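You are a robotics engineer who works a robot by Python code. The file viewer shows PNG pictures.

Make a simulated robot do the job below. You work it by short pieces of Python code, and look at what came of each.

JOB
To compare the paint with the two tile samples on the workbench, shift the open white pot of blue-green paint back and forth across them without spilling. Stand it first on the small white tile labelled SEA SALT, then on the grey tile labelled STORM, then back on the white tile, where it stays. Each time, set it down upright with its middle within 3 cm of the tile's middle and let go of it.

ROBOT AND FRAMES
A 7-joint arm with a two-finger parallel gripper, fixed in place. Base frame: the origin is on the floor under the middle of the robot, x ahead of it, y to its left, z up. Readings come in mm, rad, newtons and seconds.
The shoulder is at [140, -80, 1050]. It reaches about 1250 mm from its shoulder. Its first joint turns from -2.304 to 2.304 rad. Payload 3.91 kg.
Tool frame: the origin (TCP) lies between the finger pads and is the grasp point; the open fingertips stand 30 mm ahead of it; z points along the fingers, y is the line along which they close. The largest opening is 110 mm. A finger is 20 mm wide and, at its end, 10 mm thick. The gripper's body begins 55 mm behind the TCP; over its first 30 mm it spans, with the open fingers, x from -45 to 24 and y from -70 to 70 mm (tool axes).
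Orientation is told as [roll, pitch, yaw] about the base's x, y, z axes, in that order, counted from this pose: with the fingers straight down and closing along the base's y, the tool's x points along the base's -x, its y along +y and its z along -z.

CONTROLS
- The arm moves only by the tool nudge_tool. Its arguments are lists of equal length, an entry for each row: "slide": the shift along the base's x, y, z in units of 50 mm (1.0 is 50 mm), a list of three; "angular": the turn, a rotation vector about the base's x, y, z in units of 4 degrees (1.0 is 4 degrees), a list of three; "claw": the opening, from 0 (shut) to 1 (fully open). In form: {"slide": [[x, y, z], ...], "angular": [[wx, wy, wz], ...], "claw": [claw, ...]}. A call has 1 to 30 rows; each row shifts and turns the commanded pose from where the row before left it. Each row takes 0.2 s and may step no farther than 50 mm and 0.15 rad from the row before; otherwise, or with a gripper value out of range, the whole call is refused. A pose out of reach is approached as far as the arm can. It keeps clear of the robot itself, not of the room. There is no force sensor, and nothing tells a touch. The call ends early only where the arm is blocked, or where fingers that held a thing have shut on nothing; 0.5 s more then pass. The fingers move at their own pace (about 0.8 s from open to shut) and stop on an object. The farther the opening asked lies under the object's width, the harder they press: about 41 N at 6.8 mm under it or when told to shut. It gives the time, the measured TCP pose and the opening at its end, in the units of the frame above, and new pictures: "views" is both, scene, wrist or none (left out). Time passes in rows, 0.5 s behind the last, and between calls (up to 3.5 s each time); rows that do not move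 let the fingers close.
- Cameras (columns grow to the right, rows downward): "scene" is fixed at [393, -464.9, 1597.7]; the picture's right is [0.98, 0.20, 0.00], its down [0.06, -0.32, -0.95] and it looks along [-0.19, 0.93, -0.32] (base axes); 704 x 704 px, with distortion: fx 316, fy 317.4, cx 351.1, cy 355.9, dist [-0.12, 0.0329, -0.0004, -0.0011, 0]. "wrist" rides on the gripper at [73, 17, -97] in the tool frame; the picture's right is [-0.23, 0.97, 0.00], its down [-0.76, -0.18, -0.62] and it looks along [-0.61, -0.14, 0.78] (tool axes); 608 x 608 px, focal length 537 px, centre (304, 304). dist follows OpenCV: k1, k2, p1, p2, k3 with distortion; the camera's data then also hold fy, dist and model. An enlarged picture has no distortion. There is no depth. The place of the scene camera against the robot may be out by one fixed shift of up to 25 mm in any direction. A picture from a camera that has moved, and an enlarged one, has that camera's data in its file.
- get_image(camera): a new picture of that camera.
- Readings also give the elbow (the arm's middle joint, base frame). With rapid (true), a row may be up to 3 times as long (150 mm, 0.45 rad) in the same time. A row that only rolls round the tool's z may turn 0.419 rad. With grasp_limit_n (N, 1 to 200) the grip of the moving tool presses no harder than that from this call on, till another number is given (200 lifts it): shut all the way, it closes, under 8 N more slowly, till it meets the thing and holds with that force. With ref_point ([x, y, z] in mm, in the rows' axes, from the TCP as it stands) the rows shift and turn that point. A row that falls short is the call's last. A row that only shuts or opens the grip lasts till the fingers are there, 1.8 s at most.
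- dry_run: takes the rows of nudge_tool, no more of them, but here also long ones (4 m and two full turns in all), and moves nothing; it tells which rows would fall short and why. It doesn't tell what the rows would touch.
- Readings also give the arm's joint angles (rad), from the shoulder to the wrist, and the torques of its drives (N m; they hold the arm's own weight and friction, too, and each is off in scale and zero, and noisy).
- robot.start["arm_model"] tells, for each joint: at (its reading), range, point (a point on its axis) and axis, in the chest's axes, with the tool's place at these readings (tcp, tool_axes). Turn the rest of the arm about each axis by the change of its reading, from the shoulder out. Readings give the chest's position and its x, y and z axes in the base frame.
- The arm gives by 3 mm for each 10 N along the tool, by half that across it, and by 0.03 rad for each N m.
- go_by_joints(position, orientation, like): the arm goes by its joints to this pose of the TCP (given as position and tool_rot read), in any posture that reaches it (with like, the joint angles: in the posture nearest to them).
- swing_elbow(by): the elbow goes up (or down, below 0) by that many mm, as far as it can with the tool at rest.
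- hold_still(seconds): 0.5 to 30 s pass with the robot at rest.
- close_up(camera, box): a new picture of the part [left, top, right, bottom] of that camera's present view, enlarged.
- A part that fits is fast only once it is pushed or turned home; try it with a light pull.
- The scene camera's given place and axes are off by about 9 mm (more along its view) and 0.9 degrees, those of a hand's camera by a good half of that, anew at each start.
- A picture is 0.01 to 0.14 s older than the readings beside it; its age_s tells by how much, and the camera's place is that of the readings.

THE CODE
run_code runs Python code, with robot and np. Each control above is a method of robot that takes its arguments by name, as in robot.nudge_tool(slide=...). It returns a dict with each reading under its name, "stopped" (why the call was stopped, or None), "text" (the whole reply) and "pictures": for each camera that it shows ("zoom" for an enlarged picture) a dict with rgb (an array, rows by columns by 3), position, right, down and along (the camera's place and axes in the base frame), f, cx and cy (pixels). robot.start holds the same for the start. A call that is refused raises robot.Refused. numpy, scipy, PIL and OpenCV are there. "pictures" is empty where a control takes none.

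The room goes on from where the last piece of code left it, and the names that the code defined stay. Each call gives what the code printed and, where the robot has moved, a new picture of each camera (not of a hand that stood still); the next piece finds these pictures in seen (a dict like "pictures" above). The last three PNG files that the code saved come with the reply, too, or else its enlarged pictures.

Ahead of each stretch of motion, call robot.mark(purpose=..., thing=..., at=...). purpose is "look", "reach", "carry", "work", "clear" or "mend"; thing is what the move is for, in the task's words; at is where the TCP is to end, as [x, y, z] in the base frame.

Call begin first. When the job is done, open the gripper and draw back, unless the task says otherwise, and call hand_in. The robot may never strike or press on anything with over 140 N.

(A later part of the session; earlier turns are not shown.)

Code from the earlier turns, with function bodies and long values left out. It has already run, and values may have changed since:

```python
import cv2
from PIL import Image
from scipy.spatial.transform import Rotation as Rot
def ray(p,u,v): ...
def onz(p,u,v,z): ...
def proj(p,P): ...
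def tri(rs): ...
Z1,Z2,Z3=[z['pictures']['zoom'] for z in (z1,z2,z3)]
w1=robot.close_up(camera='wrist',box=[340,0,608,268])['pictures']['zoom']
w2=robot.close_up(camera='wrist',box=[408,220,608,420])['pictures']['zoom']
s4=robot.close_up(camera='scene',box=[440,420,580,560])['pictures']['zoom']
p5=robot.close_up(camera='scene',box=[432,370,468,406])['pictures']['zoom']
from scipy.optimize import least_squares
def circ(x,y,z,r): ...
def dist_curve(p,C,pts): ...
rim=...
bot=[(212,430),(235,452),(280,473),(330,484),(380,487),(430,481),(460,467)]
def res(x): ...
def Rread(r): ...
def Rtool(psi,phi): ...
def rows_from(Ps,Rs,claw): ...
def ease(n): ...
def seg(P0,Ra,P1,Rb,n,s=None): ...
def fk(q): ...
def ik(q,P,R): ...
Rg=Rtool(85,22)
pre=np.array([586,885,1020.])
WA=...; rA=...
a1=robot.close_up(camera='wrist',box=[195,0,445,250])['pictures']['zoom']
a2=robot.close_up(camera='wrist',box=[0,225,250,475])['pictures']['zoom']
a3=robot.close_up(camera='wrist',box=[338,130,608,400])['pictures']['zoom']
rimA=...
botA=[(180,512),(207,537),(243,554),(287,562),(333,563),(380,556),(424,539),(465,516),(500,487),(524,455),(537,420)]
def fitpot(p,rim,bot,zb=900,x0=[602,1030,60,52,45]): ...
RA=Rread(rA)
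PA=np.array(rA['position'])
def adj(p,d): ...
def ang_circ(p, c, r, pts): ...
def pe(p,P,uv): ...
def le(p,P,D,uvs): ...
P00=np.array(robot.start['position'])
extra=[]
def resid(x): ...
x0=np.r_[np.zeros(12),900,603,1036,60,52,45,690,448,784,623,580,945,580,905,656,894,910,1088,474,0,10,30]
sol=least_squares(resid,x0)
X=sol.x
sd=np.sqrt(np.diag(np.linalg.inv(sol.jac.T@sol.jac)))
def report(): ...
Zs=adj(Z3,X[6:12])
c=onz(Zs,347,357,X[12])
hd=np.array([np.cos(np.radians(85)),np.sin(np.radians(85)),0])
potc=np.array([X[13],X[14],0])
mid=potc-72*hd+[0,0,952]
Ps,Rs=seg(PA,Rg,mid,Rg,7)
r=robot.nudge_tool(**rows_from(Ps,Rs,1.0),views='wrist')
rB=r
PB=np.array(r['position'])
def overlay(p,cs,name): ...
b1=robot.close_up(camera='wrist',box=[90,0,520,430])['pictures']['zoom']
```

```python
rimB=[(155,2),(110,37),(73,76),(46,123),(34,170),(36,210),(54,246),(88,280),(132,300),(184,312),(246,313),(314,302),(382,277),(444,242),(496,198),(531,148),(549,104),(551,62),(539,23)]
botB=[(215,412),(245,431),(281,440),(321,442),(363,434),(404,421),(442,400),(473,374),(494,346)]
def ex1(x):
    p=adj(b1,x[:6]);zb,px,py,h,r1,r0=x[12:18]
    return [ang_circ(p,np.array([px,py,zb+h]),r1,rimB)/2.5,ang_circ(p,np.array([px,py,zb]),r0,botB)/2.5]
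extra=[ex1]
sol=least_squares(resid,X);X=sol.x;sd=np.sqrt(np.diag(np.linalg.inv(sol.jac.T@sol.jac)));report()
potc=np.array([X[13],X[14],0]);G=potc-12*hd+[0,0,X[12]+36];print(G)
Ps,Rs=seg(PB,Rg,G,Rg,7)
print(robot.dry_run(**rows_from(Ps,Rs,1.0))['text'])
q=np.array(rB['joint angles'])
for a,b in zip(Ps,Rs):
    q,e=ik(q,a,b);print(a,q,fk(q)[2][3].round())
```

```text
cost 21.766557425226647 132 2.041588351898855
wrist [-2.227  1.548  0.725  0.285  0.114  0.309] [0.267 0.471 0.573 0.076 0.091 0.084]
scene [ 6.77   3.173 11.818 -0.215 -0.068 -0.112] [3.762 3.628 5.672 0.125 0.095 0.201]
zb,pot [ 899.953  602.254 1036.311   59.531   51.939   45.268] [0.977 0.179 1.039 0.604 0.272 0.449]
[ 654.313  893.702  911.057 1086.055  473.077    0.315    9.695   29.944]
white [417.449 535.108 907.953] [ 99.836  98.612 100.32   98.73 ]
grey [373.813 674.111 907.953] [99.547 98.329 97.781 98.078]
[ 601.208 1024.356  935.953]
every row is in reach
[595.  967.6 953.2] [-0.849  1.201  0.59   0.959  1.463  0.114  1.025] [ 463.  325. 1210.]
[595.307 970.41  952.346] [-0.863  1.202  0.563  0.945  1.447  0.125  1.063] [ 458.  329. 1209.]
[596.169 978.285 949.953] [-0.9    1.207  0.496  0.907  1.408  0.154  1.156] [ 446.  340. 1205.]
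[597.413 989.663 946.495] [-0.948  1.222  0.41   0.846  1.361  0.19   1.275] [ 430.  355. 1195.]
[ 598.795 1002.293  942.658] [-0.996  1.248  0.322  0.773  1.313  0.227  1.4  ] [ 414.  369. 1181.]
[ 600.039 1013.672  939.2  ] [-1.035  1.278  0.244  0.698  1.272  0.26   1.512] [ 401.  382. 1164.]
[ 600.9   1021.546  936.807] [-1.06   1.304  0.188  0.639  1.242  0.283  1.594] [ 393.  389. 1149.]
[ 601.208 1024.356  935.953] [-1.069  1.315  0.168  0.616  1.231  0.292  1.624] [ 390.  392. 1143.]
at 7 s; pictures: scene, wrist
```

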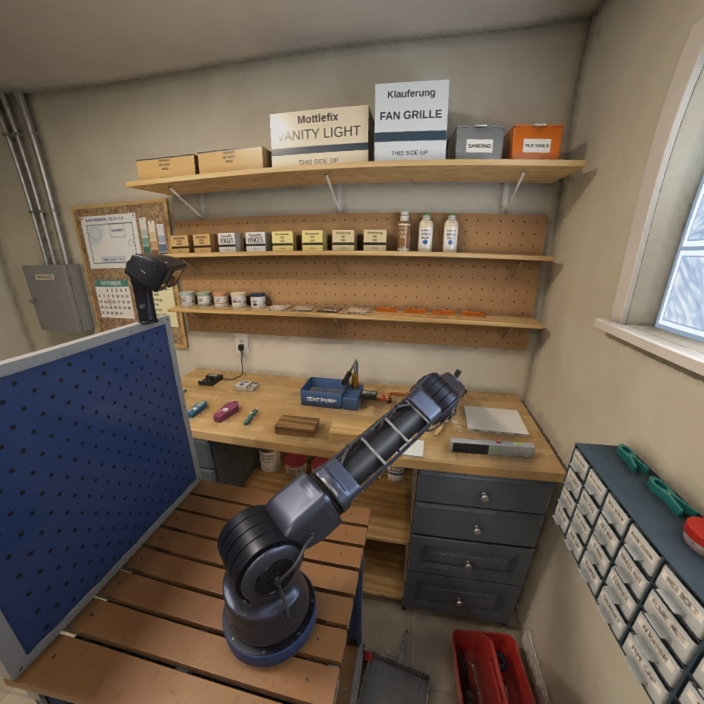

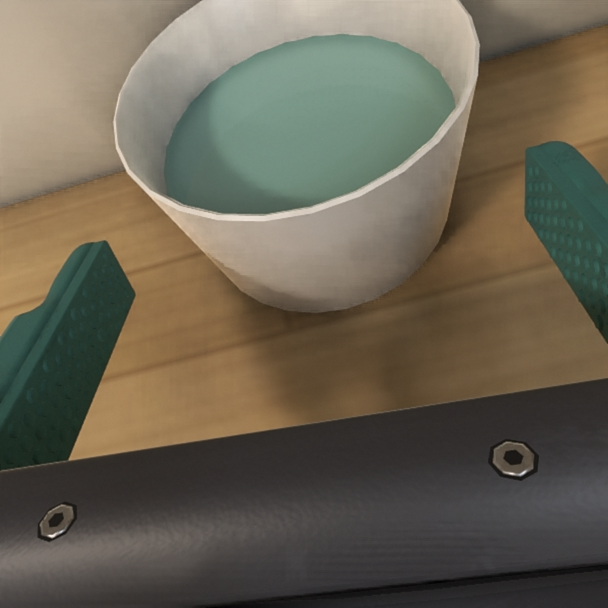

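```python
cmd=mid+(pre-PA)
Ps,Rs=seg(cmd,Rg,G,Rg,7)
r=robot.nudge_tool(**rows_from(Ps,Rs,1.0),views='wrist');print(r['text']);cmd=G.copy()
rC=r;WC=r['pictures']['wrist']
overlay(WC,[circ(X[13],X[14],X[12]+X[15],X[16])],'ov.png')
```

```text
time: 9.2
position: [599.5, 1026.2, 935.6]
tool_rot: [0.003, 1.186, -1.654]
grip_width: 110.3
joint angles: [-1.073, 1.321, 0.162, 0.606, 1.222, 0.295, 1.639]
joint torques: [-1.02, -64.29, 0.04, -16.15, 0.55, -0.13, 0.13]
elbow: [385.9, 390.9, 1140.0]
joints allow a turn about the tool's z of: [1.396, -5.934]
chest position: [139.7, 0.2, 1048.8]
chest axes: [[1.0, 0.0, -0.0001], [0.0, 1.0, -0.0001], [0.0001, 0.0001, 1.0]]
at 9 s; pictures: scene, wrist, ov.png
```

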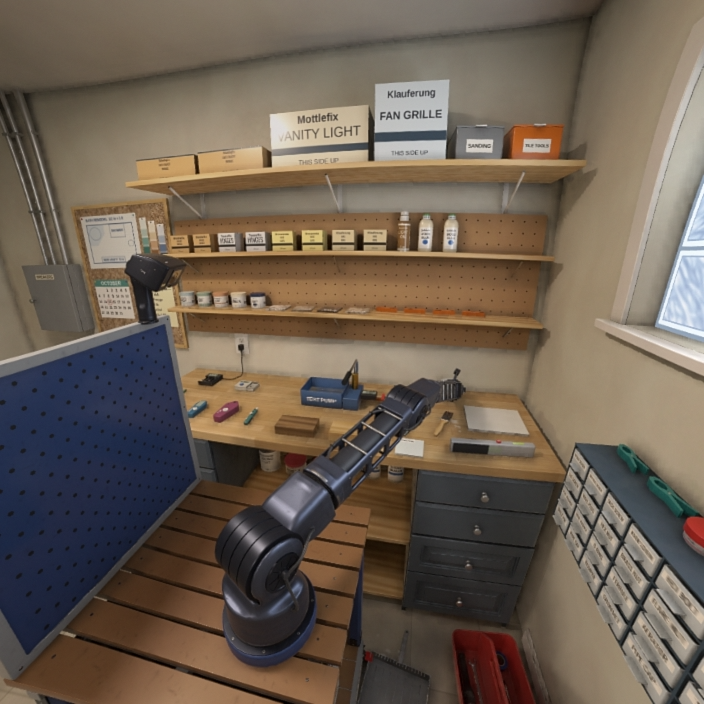

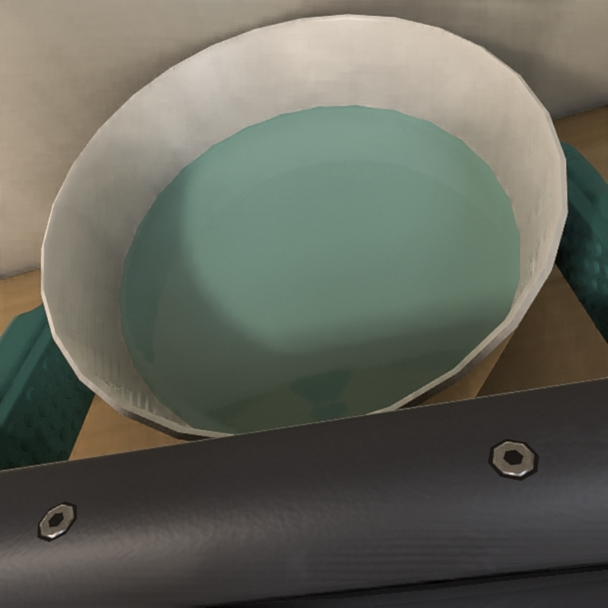

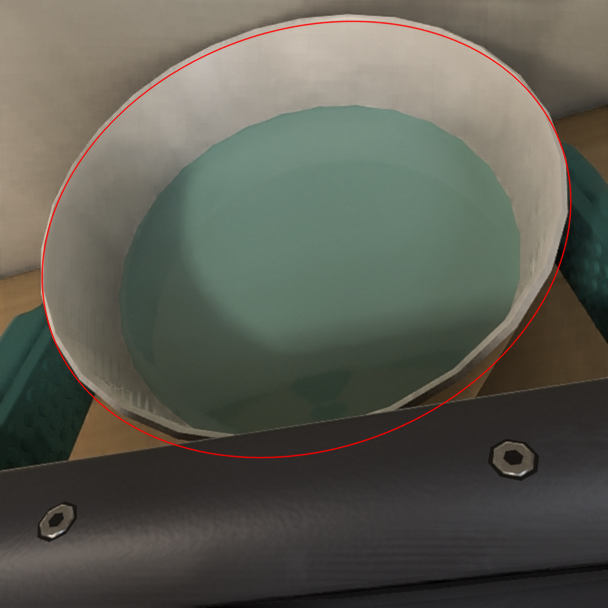

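```python
r=robot.nudge_tool(slide=[[0,0,0]],angular=[[0,0,0]],claw=[0.0],grasp_limit_n=22,views='wrist');print(r['text'])
rD=r;WD=r['pictures']['wrist']
```

```text
time: 10.5
position: [599.5, 1026.4, 936.1]
tool_rot: [0.003, 1.186, -1.654]
grip_width: 96.0
joint angles: [-1.073, 1.321, 0.161, 0.604, 1.22, 0.297, 1.642]
joint torques: [0.38, -64.61, 0.49, -16.42, 0.53, -0.07, 0.06]
elbow: [388.0, 394.1, 1139.6]
joints allow a turn about the tool's z of: [1.396, -5.934]
chest position: [139.6, 0.2, 1048.8]
chest axes: [[1.0, 0.0, 0.0], [0.0, 1.0, 0.0], [0.0, 0.0, 1.0]]
at 11 s; pictures: scene, wrist
```

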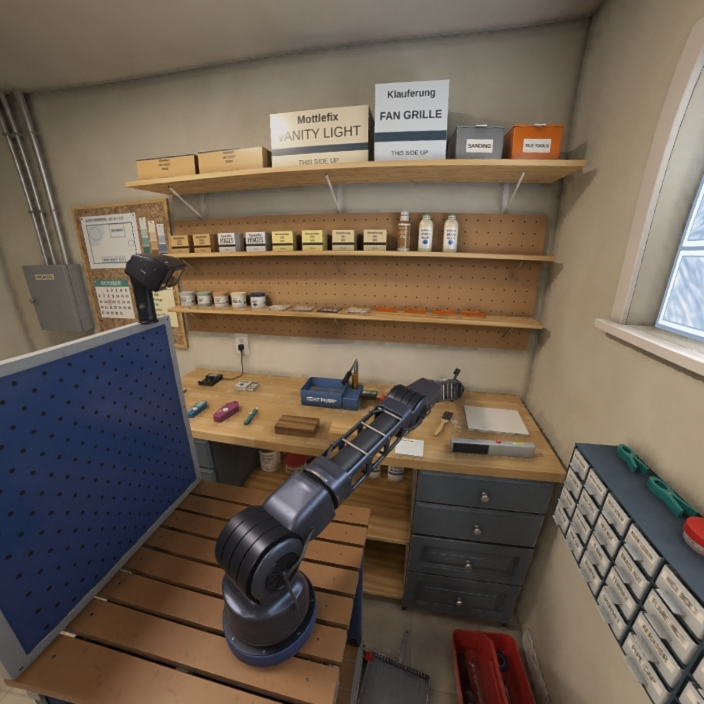

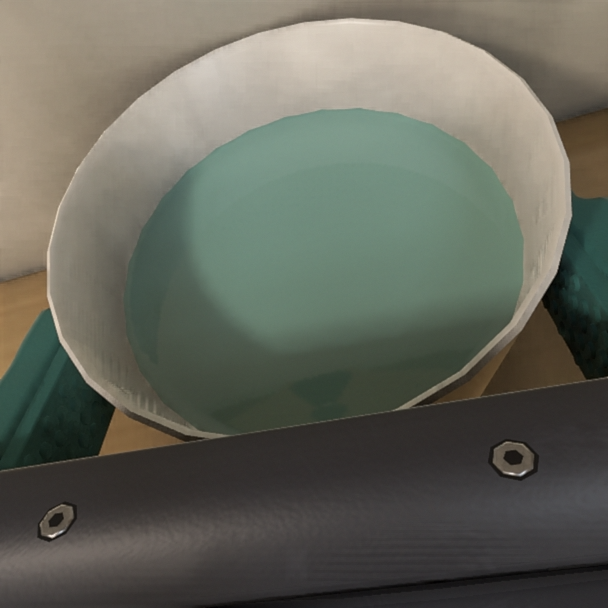

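```python
def hdir(psi): return np.array([np.cos(np.radians(psi)),np.sin(np.radians(psi)),0])
def mj(n):
    t=np.linspace(0,1,n+1);return 10*t**3-15*t**4+6*t**5
def bez(pts,s):
    from math import comb
    pts=np.array(pts,float);m=len(pts)-1;u=np.linspace(0,1,801)
    C=sum(comb(m,i)*((1-u)**(m-i)*u**i)[:,None]*pts[i] for i in range(m+1))
    L=np.r_[0,np.cumsum(np.linalg.norm(np.diff(C,axis=0),axis=1))]
    return [np.array([np.interp(k*L[-1],L,C[:,j]) for j in range(3)]) for k in s]
white=np.array([417.4,535.5,0]);grey=np.array([373.8,674.6,0])
Rl=Rtool(87,22);Rt=Rtool(92,22)
lift=cmd+[-12,-40,50]
PsL=bez([cmd,cmd+[0,-5,30],lift],ease(8));RsL=seg(cmd,Rg,lift,Rl,8,ease(8)**2)[1]
overW=white-12*hdir(92)+[0,0,936+7+25]
n=24
PsC=bez([lift,lift+[-50,-110,30],overW+[35,110,45],overW],ease(n));RsC=seg(lift,Rl,overW,Rt,n,np.r_[ease(10),np.ones(n-10)])[1]
q=np.array(rD['joint angles'])
for a,b in list(zip(PsL,RsL))+list(zip(PsC,RsC)):
    q,e=ik(q,a,b);print(a.round(),q,fk(q)[2][3].round())
print(np.linalg.norm(rows_from(PsC,RsC,0)['slide'],axis=1).max())
```

```text
[ 601. 1024.  936.] [-1.068  1.315  0.172  0.616  1.226  0.291  1.626] [ 390.  392. 1143.]
[ 601. 1024.  938.] [-1.068  1.31   0.172  0.621  1.226  0.291  1.626] [ 390.  391. 1146.]
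[ 601. 1022.  946.] [-1.064  1.295  0.176  0.638  1.229  0.289  1.62 ] [ 391.  389. 1154.]
[ 600. 1017.  955.] [-1.054  1.269  0.194  0.675  1.238  0.283  1.594] [ 394.  385. 1168.]
[ 598. 1010.  966.] [-1.036  1.236  0.229  0.729  1.256  0.272  1.543] [ 399.  377. 1186.]
[ 595. 1001.  975.] [-1.011  1.204  0.273  0.787  1.278  0.26   1.481] [ 406.  367. 1203.]
[592. 992. 981.] [-0.987  1.178  0.313  0.837  1.298  0.25   1.423] [ 412.  358. 1217.]
[590. 986. 985.] [-0.97   1.163  0.34   0.87   1.312  0.244  1.385] [ 417.  352. 1225.]
[589. 984. 986.] [-0.964  1.157  0.35   0.881  1.317  0.243  1.371] [ 419.  349. 1228.]
[589. 984. 986.] [-0.964  1.157  0.35   0.881  1.317  0.243  1.371] [ 419.  349. 1228.]
[588. 982. 986.] [-0.958  1.153  0.36   0.891  1.322  0.24   1.357] [ 421.  347. 1230.]
[586. 977. 988.] [-0.94   1.142  0.39   0.922  1.339  0.232  1.313] [ 426.  341. 1236.]
[582. 967. 990.] [-0.909  1.126  0.439  0.969  1.368  0.218  1.242] [ 435.  331. 1245.]
[576. 955. 993.] [-0.865  1.108  0.506  1.032  1.41   0.197  1.144] [ 448.  316. 1255.]
[569. 938. 996.] [-0.808  1.093  0.592  1.105  1.473  0.169  1.013] [ 465.  297. 1265.]
[561. 918. 998.] [-0.737  1.085  0.695  1.187  1.587  0.132  0.82 ] [ 486.  273. 1271.]
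[ 552.  896. 1001.] [-0.695  1.054  0.724  1.274  1.811  0.139  0.578] [ 494.  255. 1287.]
[ 542.  871. 1003.] [-0.7    0.988  0.654  1.365  1.962  0.208  0.481] [ 482.  244. 1317.]
[ 532.  844. 1004.] [-0.703  0.925  0.599  1.459  2.068  0.272  0.417] [ 470.  233. 1345.]
[ 521.  815. 1005.] [-0.704  0.867  0.556  1.552  2.154  0.33   0.362] [ 457.  221. 1370.]
[ 509.  785. 1006.] [-0.702  0.813  0.523  1.645  2.224  0.385  0.315] [ 445.  208. 1393.]
[ 498.  755. 1005.] [-0.696  0.764  0.499  1.734  2.277  0.437  0.275] [ 435.  195. 1412.]
[ 487.  724. 1004.] [-0.688  0.72   0.481  1.82   2.318  0.486  0.241] [ 425.  181. 1430.]
[ 476.  694. 1002.] [-0.678  0.68   0.468  1.9    2.35   0.532  0.212] [ 416.  168. 1444.]
[466. 665. 999.] [-0.667  0.645  0.458  1.975  2.374  0.576  0.186] [ 408.  157. 1457.]
[456. 638. 996.] [-0.656  0.615  0.449  2.044  2.393  0.617  0.162] [ 401.  146. 1467.]
[448. 613. 992.] [-0.645  0.591  0.442  2.106  2.407  0.656  0.141] [ 395.  137. 1476.]
[440. 590. 987.] [-0.635  0.571  0.435  2.16   2.417  0.691  0.121] [ 391.  129. 1482.]
[433. 570. 983.] [-0.627  0.557  0.429  2.207  2.425  0.723  0.103] [ 388.  123. 1487.]
[428. 554. 978.] [-0.619  0.547  0.424  2.245  2.43   0.75   0.087] [ 386.  119. 1490.]
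[423. 540. 974.] [-0.614  0.541  0.419  2.275  2.434  0.772  0.073] [ 385.  116. 1491.]
[420. 531. 971.] [-0.61   0.538  0.415  2.296  2.436  0.789  0.062] [ 385.  114. 1492.]
[418. 525. 969.] [-0.608  0.537  0.413  2.308  2.437  0.799  0.056] [ 385.  113. 1493.]
[418. 524. 968.] [-0.607  0.537  0.412  2.312  2.438  0.802  0.053] [ 385.  112. 1493.]
0.6487915674576468
at 11 s; pictures: none, as the robot has not moved
```

```python
robot.mark(purpose='carry',thing='pot of paint to the white tile labelled SEA SALT',at=[418,524,943])
r=robot.nudge_tool(**rows_from(PsL,RsL,0.0),views='wrist');print(r['text']);cmd=lift.copy()
rE=r;WE=r['pictures']['wrist']
```

```text
time: 12.6
position: [587.9, 985.5, 985.1]
tool_rot: [0.006, 1.184, -1.618]
grip_width: 96.0
joint angles: [-0.963, 1.161, 0.356, 0.88, 1.309, 0.237, 1.372]
joint torques: [-0.09, -65.78, 5.51, -17.56, 0.58, 0.29, -0.22]
elbow: [418.8, 351.4, 1227.8]
joints allow a turn about the tool's z of: [1.571, -6.283]
chest position: [139.7, 0.3, 1048.8]
chest axes: [[1.0, 0.0, -0.0001], [0.0, 1.0, -0.0001], [0.0001, 0.0001, 1.0]]
at 13 s; pictures: scene, wrist
```

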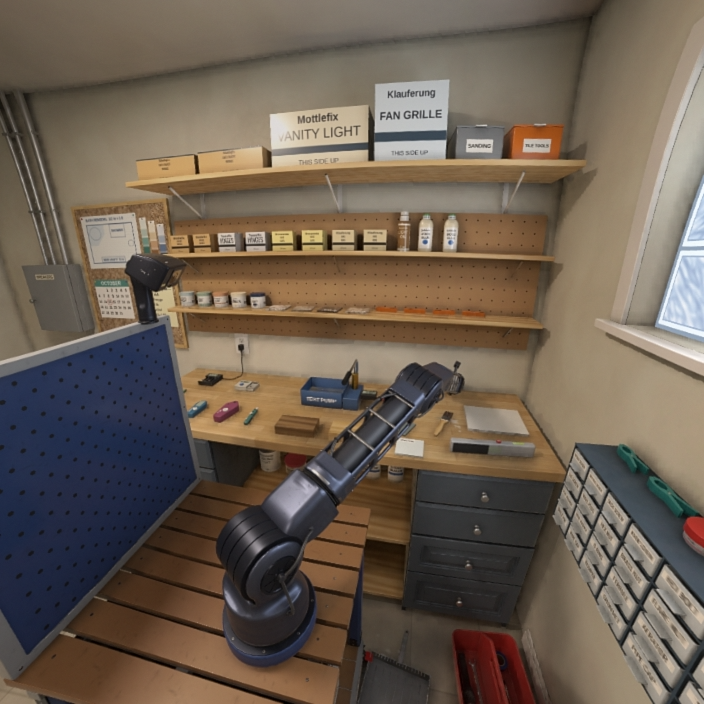

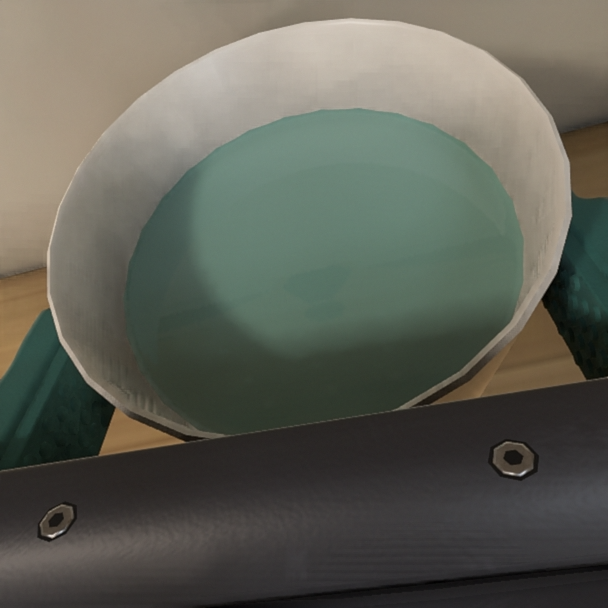

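```python
rw=rows_from(PsC,RsC,0.0)
d=robot.dry_run(**rw)['text'];print(d)
if 'every row' in d:
    r=robot.nudge_tool(**rw,views='both');print(r['text']);cmd=overW.copy()
    rF=r;WF=r['pictures']['wrist']
    TW=np.array([onz(adj(Z3,X[6:12]),u,v,907) for u,v in [(283,365),(510,395),(503,536),(257,500)]])
    TG=np.array([onz(adj(Z3,X[6:12]),u,v,907) for u,v in [(260,188),(441,251),(347,344),(158,275)]])
    overlay(WF,[TW,TG],'ov.png')
    c=robot.close_up(camera='scene',box=[350,380,470,500])['pictures']['zoom'];Image.fromarray(c['rgb']).save('c.png')
```

```text
every row is in reach
time: 18.0
position: [417.6, 522.5, 967.4]
tool_rot: [0.008, 1.188, -1.528]
grip_width: 96.0
joint angles: [-0.663, 0.529, 0.349, 2.313, 2.428, 0.824, 0.08]
joint torques: [-0.37, -37.51, 2.34, -9.06, 0.26, 1.94, 0.0]
elbow: [373.5, 123.1, 1495.9]
joints allow a turn about the tool's z of: [3.665, -4.538]
chest position: [139.7, 0.2, 1048.8]
chest axes: [[1.0, 0.0, -0.0001], [0.0, 1.0, 0.0], [0.0001, 0.0, 1.0]]
at 18 s; pictures: scene, wrist, ov.png, c.png
```

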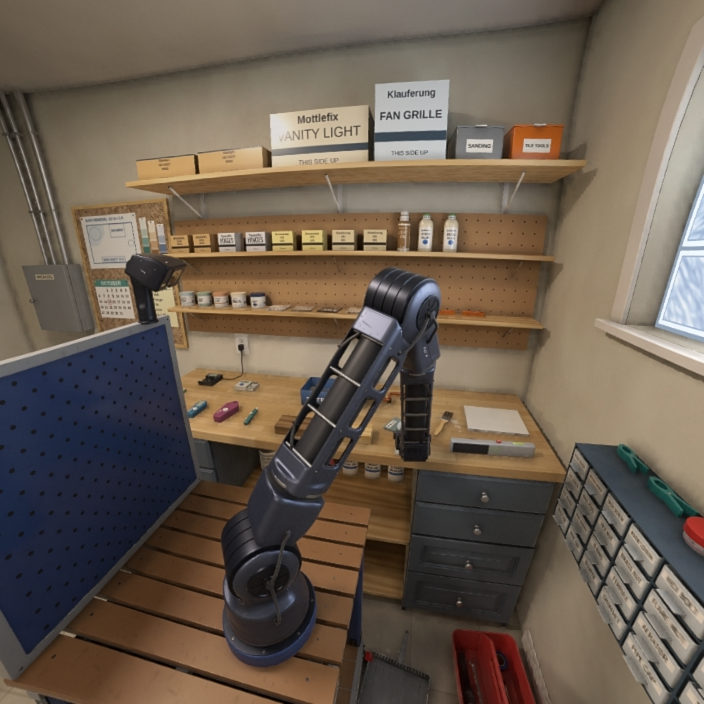

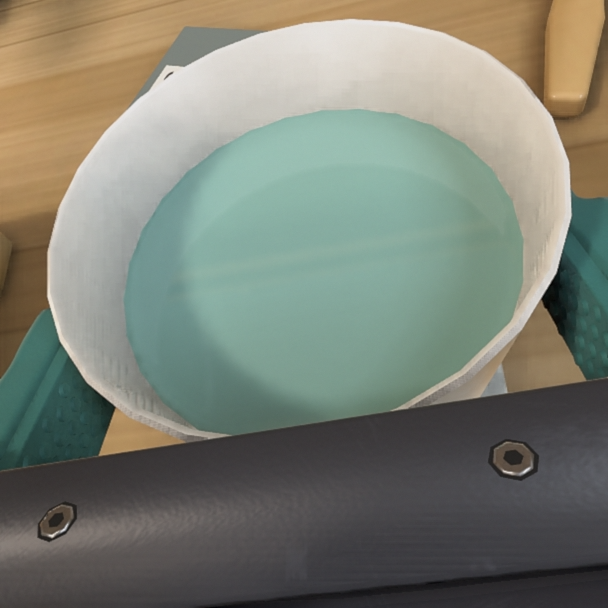

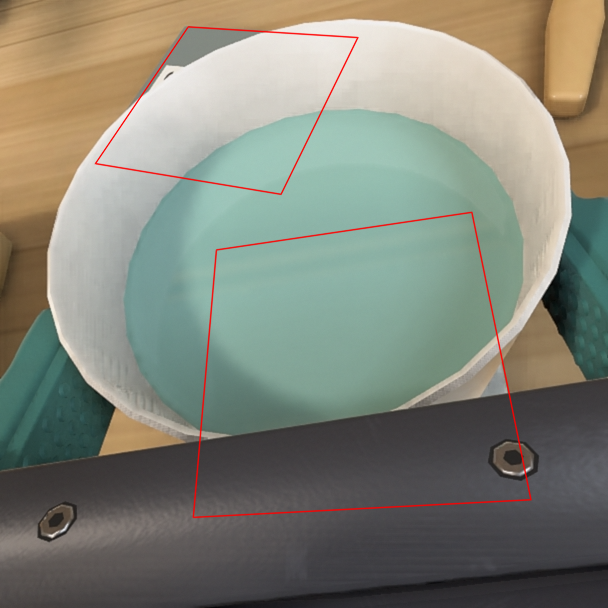

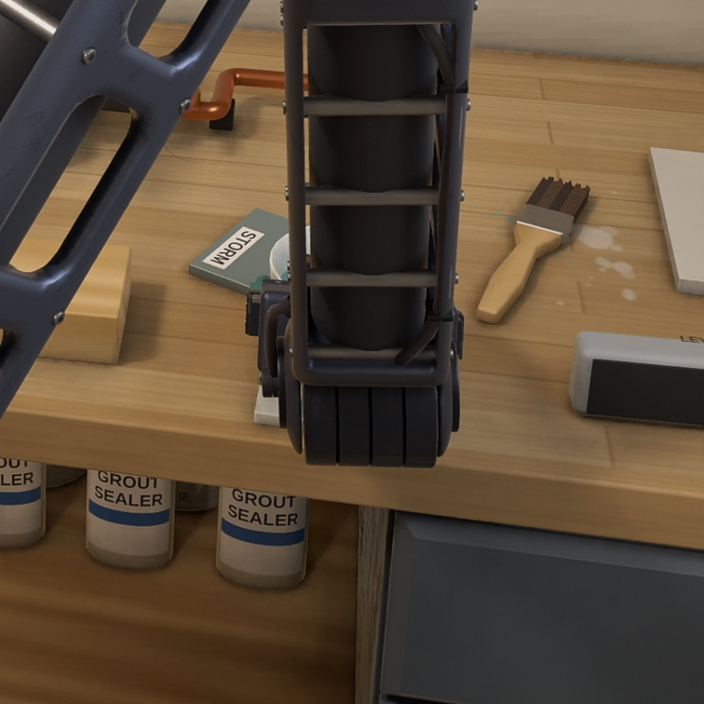

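```python
onW=white-12*hdir(92)+[0,0,942.8]
Ps,Rs=seg(cmd,Rt,onW,Rt,6)
r=robot.nudge_tool(**rows_from(Ps,Rs,0.0),views='wrist');print(r['text']);cmd=onW.copy()
rG=r;WG=r['pictures']['wrist'];overlay(WG,[TW,TG],'ov.png')
```

```text
time: 19.4
position: [418.8, 522.6, 945.1]
tool_rot: [0.004, 1.188, -1.531]
grip_width: 96.0
joint angles: [-0.672, 0.576, 0.335, 2.311, 2.445, 0.857, 0.04]
joint torques: [-0.92, -32.47, 1.3, -5.44, 0.02, 0.51, -0.07]
elbow: [389.4, 135.5, 1481.3]
joints allow a turn about the tool's z of: [3.665, -4.538]
chest position: [139.6, 0.0, 1048.8]
chest axes: [[1.0, 0.0, 0.0], [0.0, 1.0, 0.0001], [0.0, -0.0001, 1.0]]
at 19 s; pictures: scene, wrist, ov.png
```

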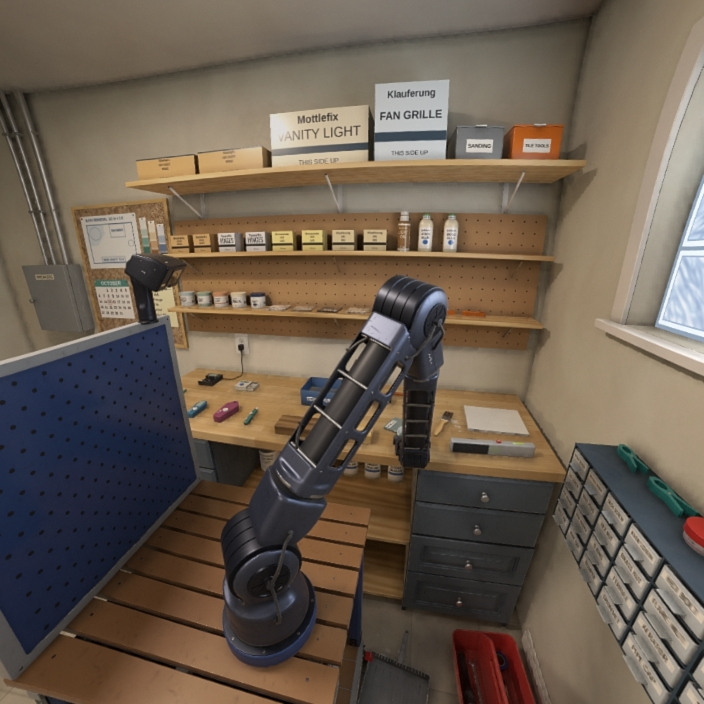

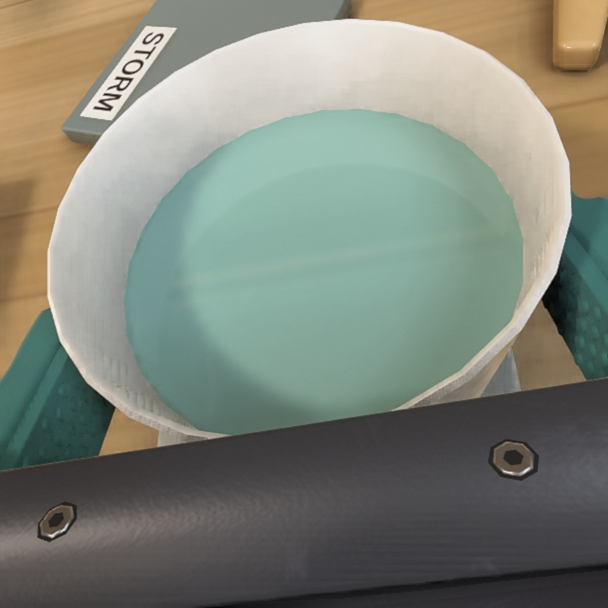

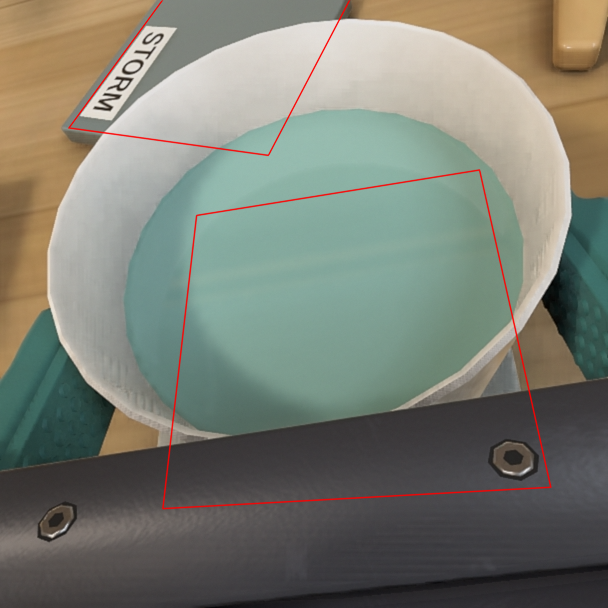

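```python
robot.mark(purpose='clear',thing='pot of paint on the white tile labelled SEA SALT',at=cmd.round().tolist())
r=robot.nudge_tool(slide=[[0,0,0]],angular=[[0,0,0]],claw=[1.0]);print(r['text'])
r=robot.hold_still(seconds=1.5);print(r['text']);rH=r
WH=robot.get_image(camera='wrist')['pictures']['wrist']
overlay(WH,[TW,TG,circ(white[0],white[1],908+X[15],X[16])],'ov.png')
```

```text
time: 20.1
position: [417.7, 522.9, 942.7]
tool_rot: [0.002, 1.188, -1.533]
grip_width: 110.1
joint angles: [-0.674, 0.579, 0.335, 2.311, 2.445, 0.86, 0.037]
joint torques: [-0.97, -35.93, 2.06, -6.09, 0.32, 1.21, -0.07]
elbow: [389.7, 137.0, 1480.5]
joints allow a turn about the tool's z of: [3.665, -4.538]
chest position: [139.7, 0.1, 1048.8]
chest axes: [[1.0, 0.0, 0.0], [0.0, 1.0, 0.0], [0.0, 0.0, 1.0]]
time: 21.6
position: [417.7, 522.8, 942.6]
tool_rot: [0.004, 1.188, -1.533]
grip_width: 110.1
joint angles: [-0.674, 0.579, 0.335, 2.311, 2.447, 0.86, 0.037]
joint torques: [-0.41, -35.11, 3.02, -7.21, 0.32, 1.21, 0.12]
elbow: [389.7, 137.0, 1480.5]
chest position: [139.7, 0.1, 1048.8]
chest axes: [[1.0, 0.0, 0.0], [0.0, 1.0, 0.0], [0.0, 0.0, 1.0]]
at 22 s; pictures: scene, wrist, ov.png
```

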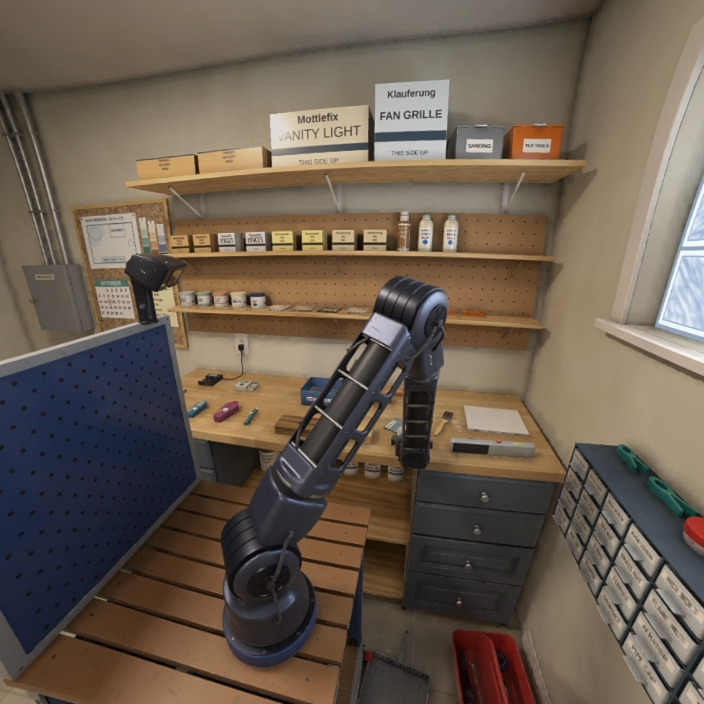

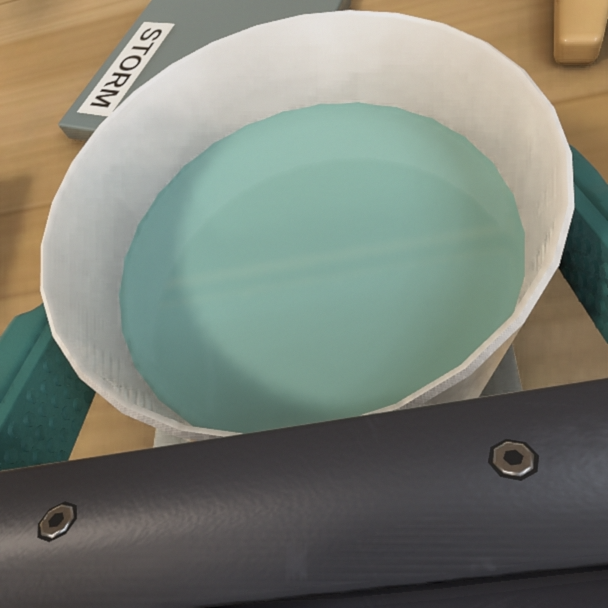

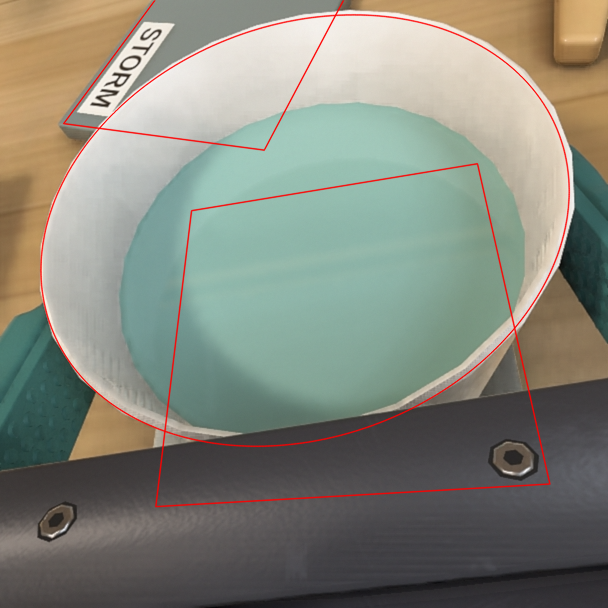

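```python
onG=grey-13*hdir(92)+[0,0,942.5]
def hop(A,B,n=16,h=48):
    Ps=bez([A,A+[0,0,h],B+[0,0,h],B],(ease(n)+mj(n))/2);return rows_from(Ps,[Rt]*(n+1),0.0)
rw=hop(cmd,onG)
d=robot.dry_run(**rw)['text'];print(d)
if 'every row' in d:
    robot.mark(purpose='reach',thing='pot of paint on the white tile labelled SEA SALT',at=cmd.round().tolist())
    r=robot.nudge_tool(slide=[[0,0,0]],angular=[[0,0,0]],claw=[0.0],grasp_limit_n=22);print(r['text'])
    if 93<r['grip_width']<100:
        robot.mark(purpose='carry',thing='pot of paint to the grey tile labelled STORM',at=onG.round().tolist())
        r=robot.nudge_tool(**rw,views='wrist');print(r['text']);cmd=onG.copy()
        rI=r;WI=r['pictures']['wrist'];overlay(WI,[TG,circ(grey[0],grey[1],908+X[15],X[16])],'ov.png')
        c=robot.close_up(camera='scene',box=[350,380,470,500])['pictures']['zoom'];Image.fromarray(c['rgb']).save('c.png')
```

```text
every row is in reach
time: 23.0
position: [417.7, 522.8, 942.3]
tool_rot: [0.002, 1.188, -1.533]
grip_width: 95.3
joint angles: [-0.674, 0.581, 0.335, 2.311, 2.447, 0.86, 0.035]
joint torques: [-0.28, -35.11, 2.94, -6.82, 0.06, 0.87, 0.02]
elbow: [389.7, 137.0, 1480.5]
joints allow a turn about the tool's z of: [3.665, -4.538]
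chest position: [139.6, 0.1, 1048.8]
chest axes: [[1.0, 0.0, 0.0], [0.0, 1.0, 0.0], [0.0, 0.0, 1.0]]
time: 26.6
position: [373.8, 662.2, 942.8]
tool_rot: [0.004, 1.188, -1.531]
grip_width: 95.2
joint angles: [-0.857, 0.675, 0.367, 2.082, 2.637, 0.717, -0.007]
joint torques: [0.4, -42.42, 3.62, -9.34, 0.1, 1.68, 0.02]
elbow: [367.9, 206.7, 1446.2]
joints allow a turn about the tool's z of: [3.491, -4.712]
chest position: [139.7, 0.2, 1048.8]
chest axes: [[1.0, 0.0, -0.0001], [0.0, 1.0, -0.0001], [0.0001, 0.0001, 1.0]]
at 27 s; pictures: scene, wrist, ov.png, c.png
```

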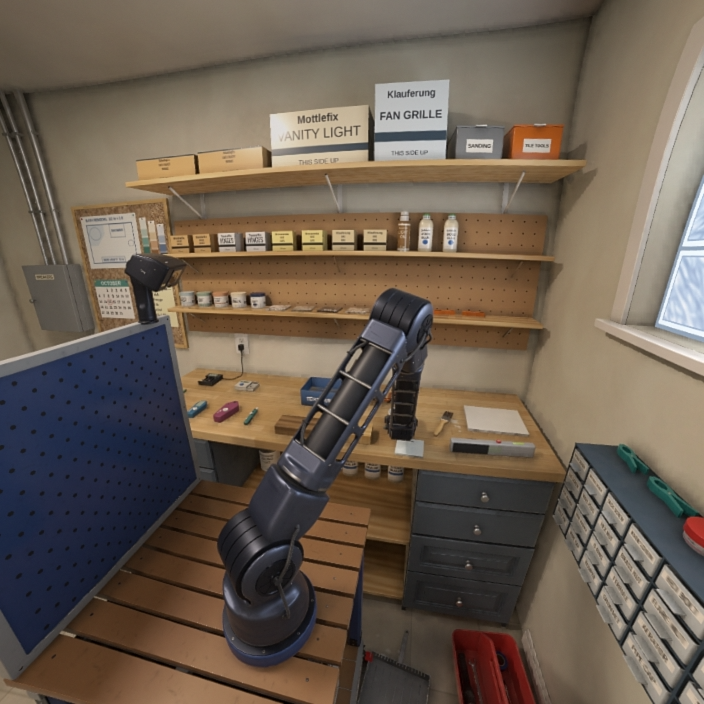

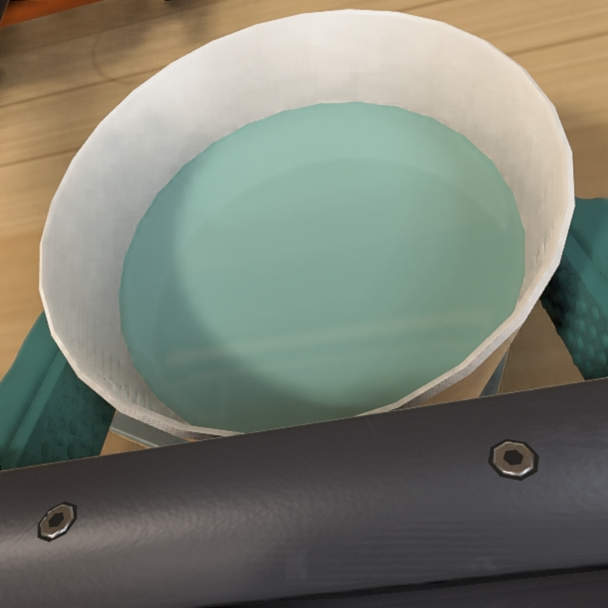

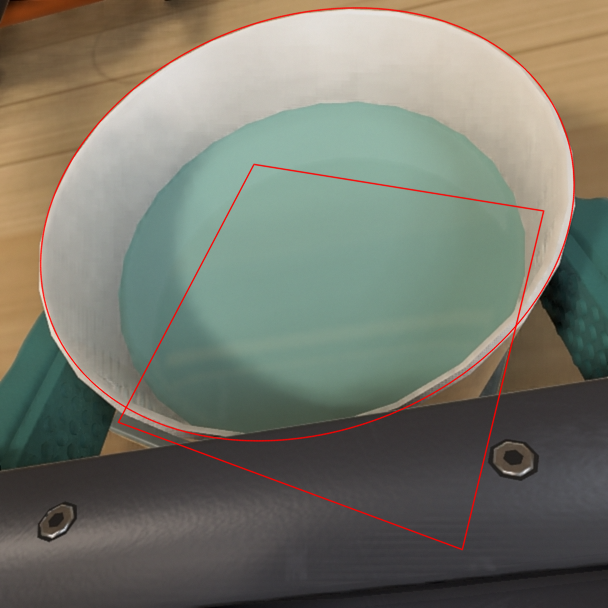

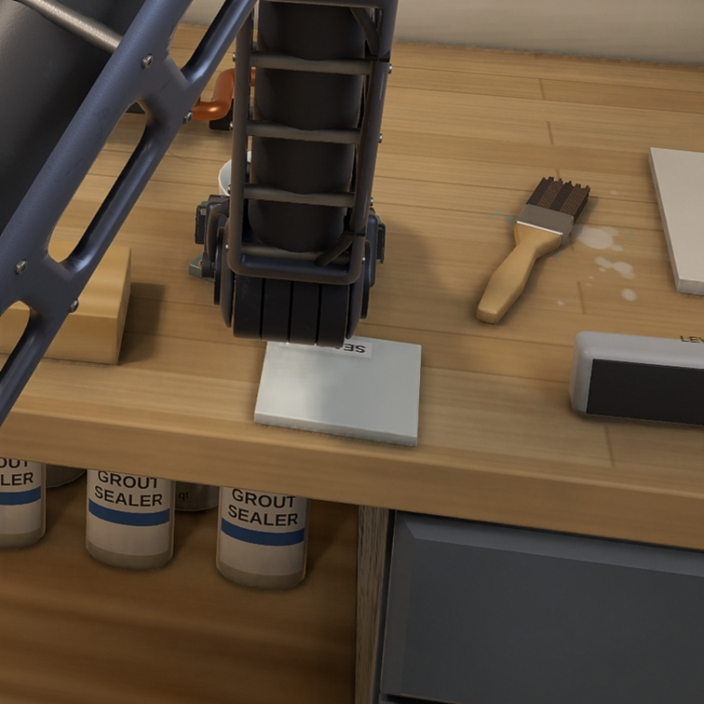

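```python
r=robot.nudge_tool(slide=[[0,0,-0.8/50]],angular=[[0,0,0]],claw=[0.0]);print(r['text']);cmd=cmd+[0,0,-0.8]
robot.mark(purpose='clear',thing='pot of paint on the grey tile labelled STORM',at=cmd.round().tolist())
r=robot.nudge_tool(slide=[[0,0,0]],angular=[[0,0,0]],claw=[1.0])
r=robot.hold_still(seconds=1.5);print(r['text']);rJ=r
WJ=robot.get_image(camera='wrist')['pictures']['wrist']
overlay(WJ,[TG,circ(grey[0],grey[1],908+X[15],X[16])],'ov.png')
```

```text
time: 26.9
position: [373.9, 662.0, 942.7]
tool_rot: [0.002, 1.189, -1.532]
grip_width: 95.2
joint angles: [-0.857, 0.675, 0.367, 2.082, 2.637, 0.721, -0.007]
joint torques: [-1.5, -42.06, 2.63, -9.41, 0.38, 1.35, 0.05]
elbow: [370.1, 209.8, 1446.1]
joints allow a turn about the tool's z of: [3.491, -4.538]
chest position: [139.7, 0.1, 1048.8]
chest axes: [[1.0, 0.0, -0.0001], [0.0, 1.0, 0.0], [0.0001, 0.0, 1.0]]
time: 29.2
position: [374.9, 662.4, 941.4]
tool_rot: [0.002, 1.189, -1.534]
grip_width: 110.1
joint angles: [-0.855, 0.679, 0.365, 2.08, 2.635, 0.721, -0.007]
joint torques: [-0.44, -40.94, 3.88, -8.86, 0.24, 1.3, 0.12]
elbow: [370.2, 209.9, 1443.7]
chest position: [139.6, 0.1, 1048.8]
chest axes: [[1.0, 0.0, 0.0], [0.0, 1.0, 0.0], [0.0, 0.0, 1.0]]
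at 29 s; pictures: scene, wrist, ov.png
```

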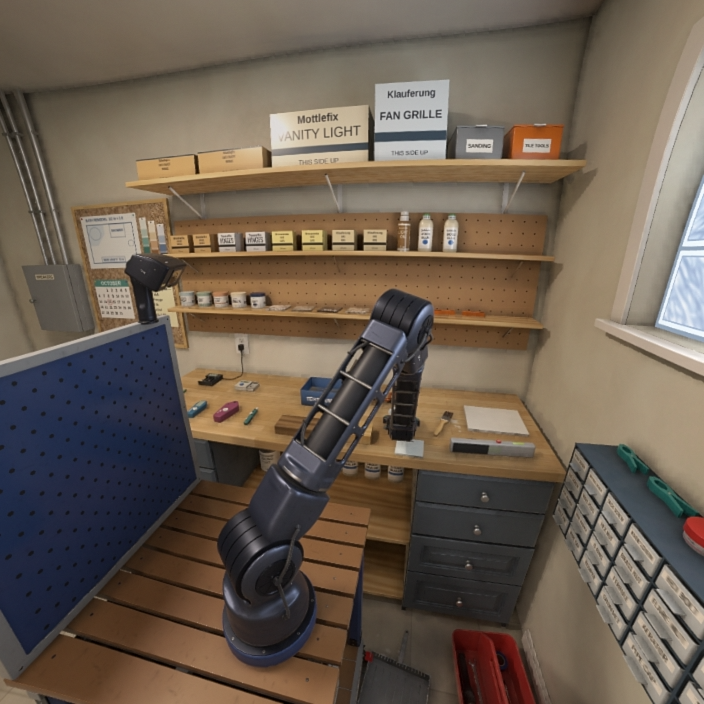

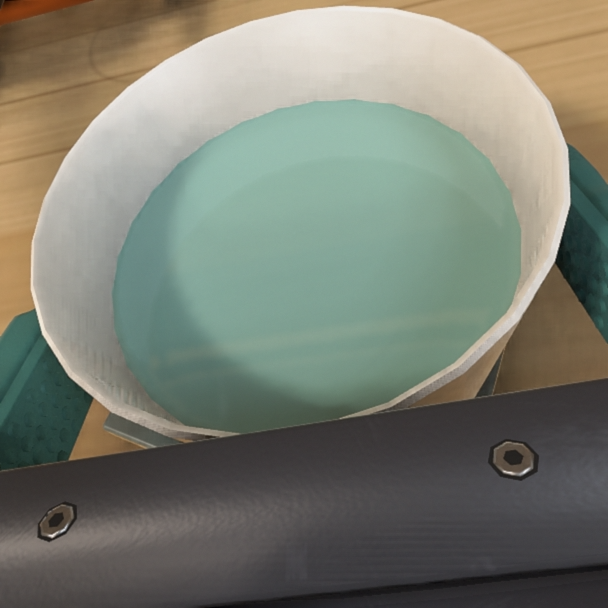

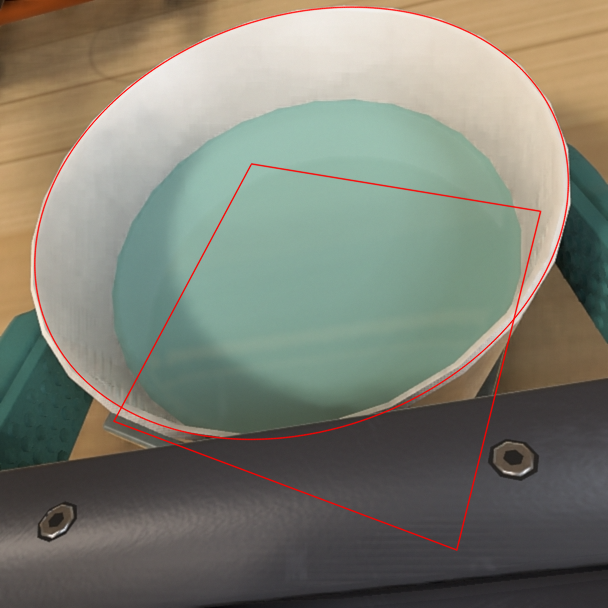

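```python
onW2=white-13*hdir(92)+[0,0,940.8]
rw=hop(cmd,onW2)
d=robot.dry_run(**rw)['text'];print(d)
if 'every row' in d:
    robot.mark(purpose='reach',thing='pot of paint on the grey tile labelled STORM',at=cmd.round().tolist())
    r=robot.nudge_tool(slide=[[0,0,0]],angular=[[0,0,0]],claw=[0.0],grasp_limit_n=22);print(r['text'])
    if 93<r['grip_width']<100:
        robot.mark(purpose='carry',thing='pot of paint back to the white tile labelled SEA SALT',at=onW2.round().tolist())
        r=robot.nudge_tool(**rw,views='wrist');print(r['text']);cmd=onW2.copy()
        rK=r;WK=r['pictures']['wrist'];overlay(WK,[TW,TG,circ(white[0],white[1],908+X[15],X[16])],'ov.png')
```

```text
every row is in reach
time: 30.9
position: [374.8, 662.7, 941.2]
tool_rot: [0.002, 1.189, -1.534]
grip_width: 95.0
joint angles: [-0.857, 0.679, 0.365, 2.08, 2.635, 0.719, -0.007]
joint torques: [-0.24, -44.48, 2.8, -10.5, 0.26, 1.76, 0.04]
elbow: [370.2, 209.9, 1443.7]
joints allow a turn about the tool's z of: [3.491, -4.712]
chest position: [139.7, 0.2, 1048.8]
chest axes: [[1.0, 0.0, -0.0001], [0.0, 1.0, -0.0001], [0.0001, 0.0001, 1.0]]
time: 34.4
position: [418.5, 524.0, 941.0]
tool_rot: [0.004, 1.191, -1.532]
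grip_width: 95.0
joint angles: [-0.67, 0.585, 0.339, 2.311, 2.449, 0.864, 0.03]
joint torques: [-0.24, -36.07, 2.5, -7.59, 0.07, 1.26, -0.01]
elbow: [393.3, 138.4, 1480.6]
joints allow a turn about the tool's z of: [3.665, -4.538]
chest position: [139.7, 0.1, 1048.8]
chest axes: [[1.0, 0.0, -0.0001], [0.0, 1.0, 0.0], [0.0001, 0.0, 1.0]]
at 34 s; pictures: scene, wrist, ov.png
```

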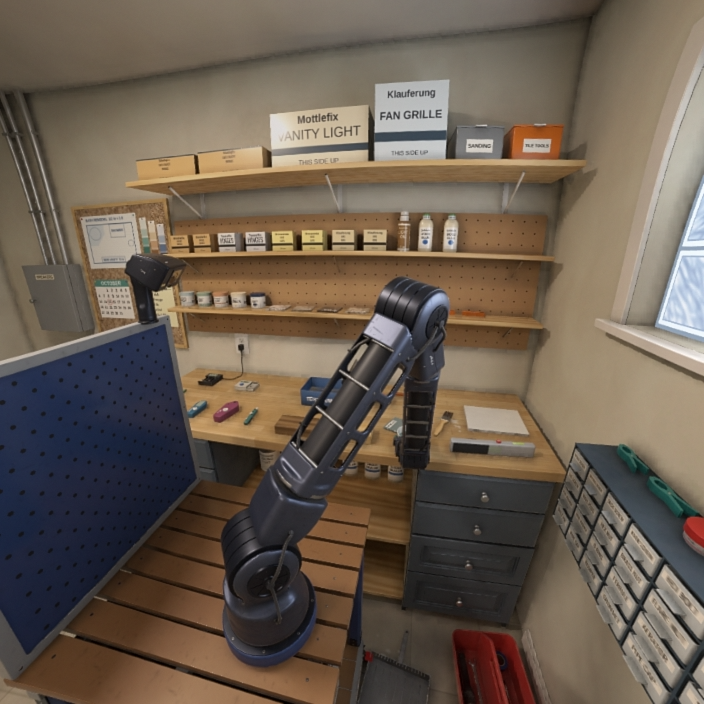

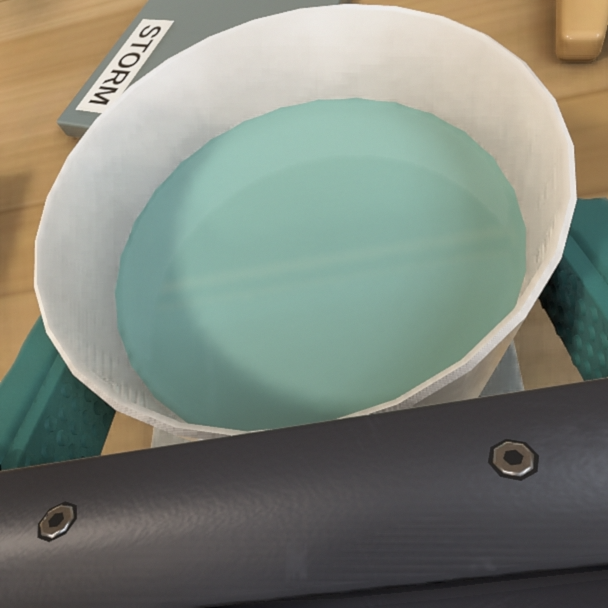

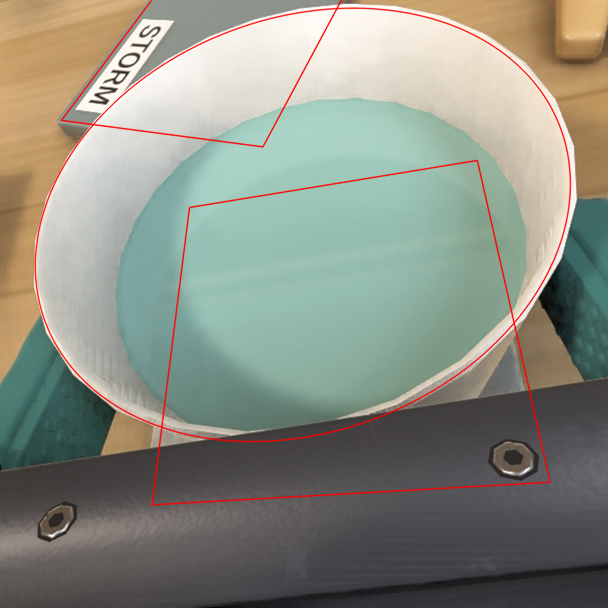

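```python
end=cmd-105*hdir(92)+[0,0,115]
Ps=bez([cmd,cmd-70*Rt[:,2],end+25*hdir(92)+[0,0,-65],end],ease(10))
rw=rows_from(Ps,[Rt]*11,1.0)
q=np.array(rK['joint angles'])
for a in Ps: q,e=ik(q,a,Rt);print(a.round(),q)
d=robot.dry_run(**rw)['text'];print(d)
if 'every row' in d:
    robot.mark(purpose='clear',thing='pot of paint on the white tile labelled SEA SALT',at=end.round().tolist())
    r=robot.nudge_tool(slide=[[0,0,0]],angular=[[0,0,0]],claw=[1.0]);print(r['grip_width'])
    if r['grip_width']>108:
        r=robot.nudge_tool(**rw,views='both');print(r['text']);cmd=end.copy()
        WL=r['pictures']['wrist'];overlay(WL,[TW,TG,circ(white[0],white[1],908+X[15],X[16]),circ(white[0],white[1],908,X[17])],'ov.png')
        c=robot.close_up(camera='scene',box=[370,340,550,520])['pictures']['zoom'];Image.fromarray(c['rgb']).save('c.png')
```

```text
[418. 523. 941.] [-0.669  0.581  0.339  2.312  2.448  0.859  0.033]
[418. 519. 942.] [-0.664  0.575  0.338  2.319  2.443  0.861  0.035]
[418. 508. 947.] [-0.651  0.559  0.338  2.338  2.429  0.866  0.043]
[419. 492. 955.] [-0.629  0.531  0.337  2.366  2.406  0.874  0.057]
[420. 473. 967.] [-0.601  0.491  0.337  2.398  2.373  0.878  0.082]
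[420. 455. 984.] [-0.571  0.44   0.339  2.427  2.331  0.875  0.121]
[ 421.  440. 1005.] [-0.543  0.382  0.344  2.448  2.286  0.865  0.175]
[ 421.  430. 1025.] [-0.52   0.328  0.349  2.459  2.242  0.853  0.234]
[ 421.  423. 1041.] [-0.503  0.285  0.353  2.465  2.204  0.843  0.286]
[ 421.  419. 1052.] [-0.493  0.257  0.354  2.467  2.179  0.837  0.322]
[ 422.  418. 1056.] [-0.489  0.247  0.355  2.468  2.169  0.835  0.334]
every row is in reach
110.1
time: 38.5
position: [422.2, 418.6, 1054.1]
tool_rot: [0.005, 1.184, -1.528]
grip_width: 110.1
joint angles: [-0.492, 0.251, 0.354, 2.466, 2.171, 0.831, 0.33]
joint torques: [-0.6, -22.91, 0.19, -9.21, 0.63, 1.23, 0.08]
elbow: [285.6, 13.8, 1563.9]
joints allow a turn about the tool's z of: [3.665, -3.316]
chest position: [139.6, 0.1, 1048.8]
chest axes: [[1.0, 0.0, 0.0], [0.0, 1.0, 0.0], [0.0, 0.0, 1.0]]
at 38 s; pictures: scene, wrist, ov.png, c.png
```

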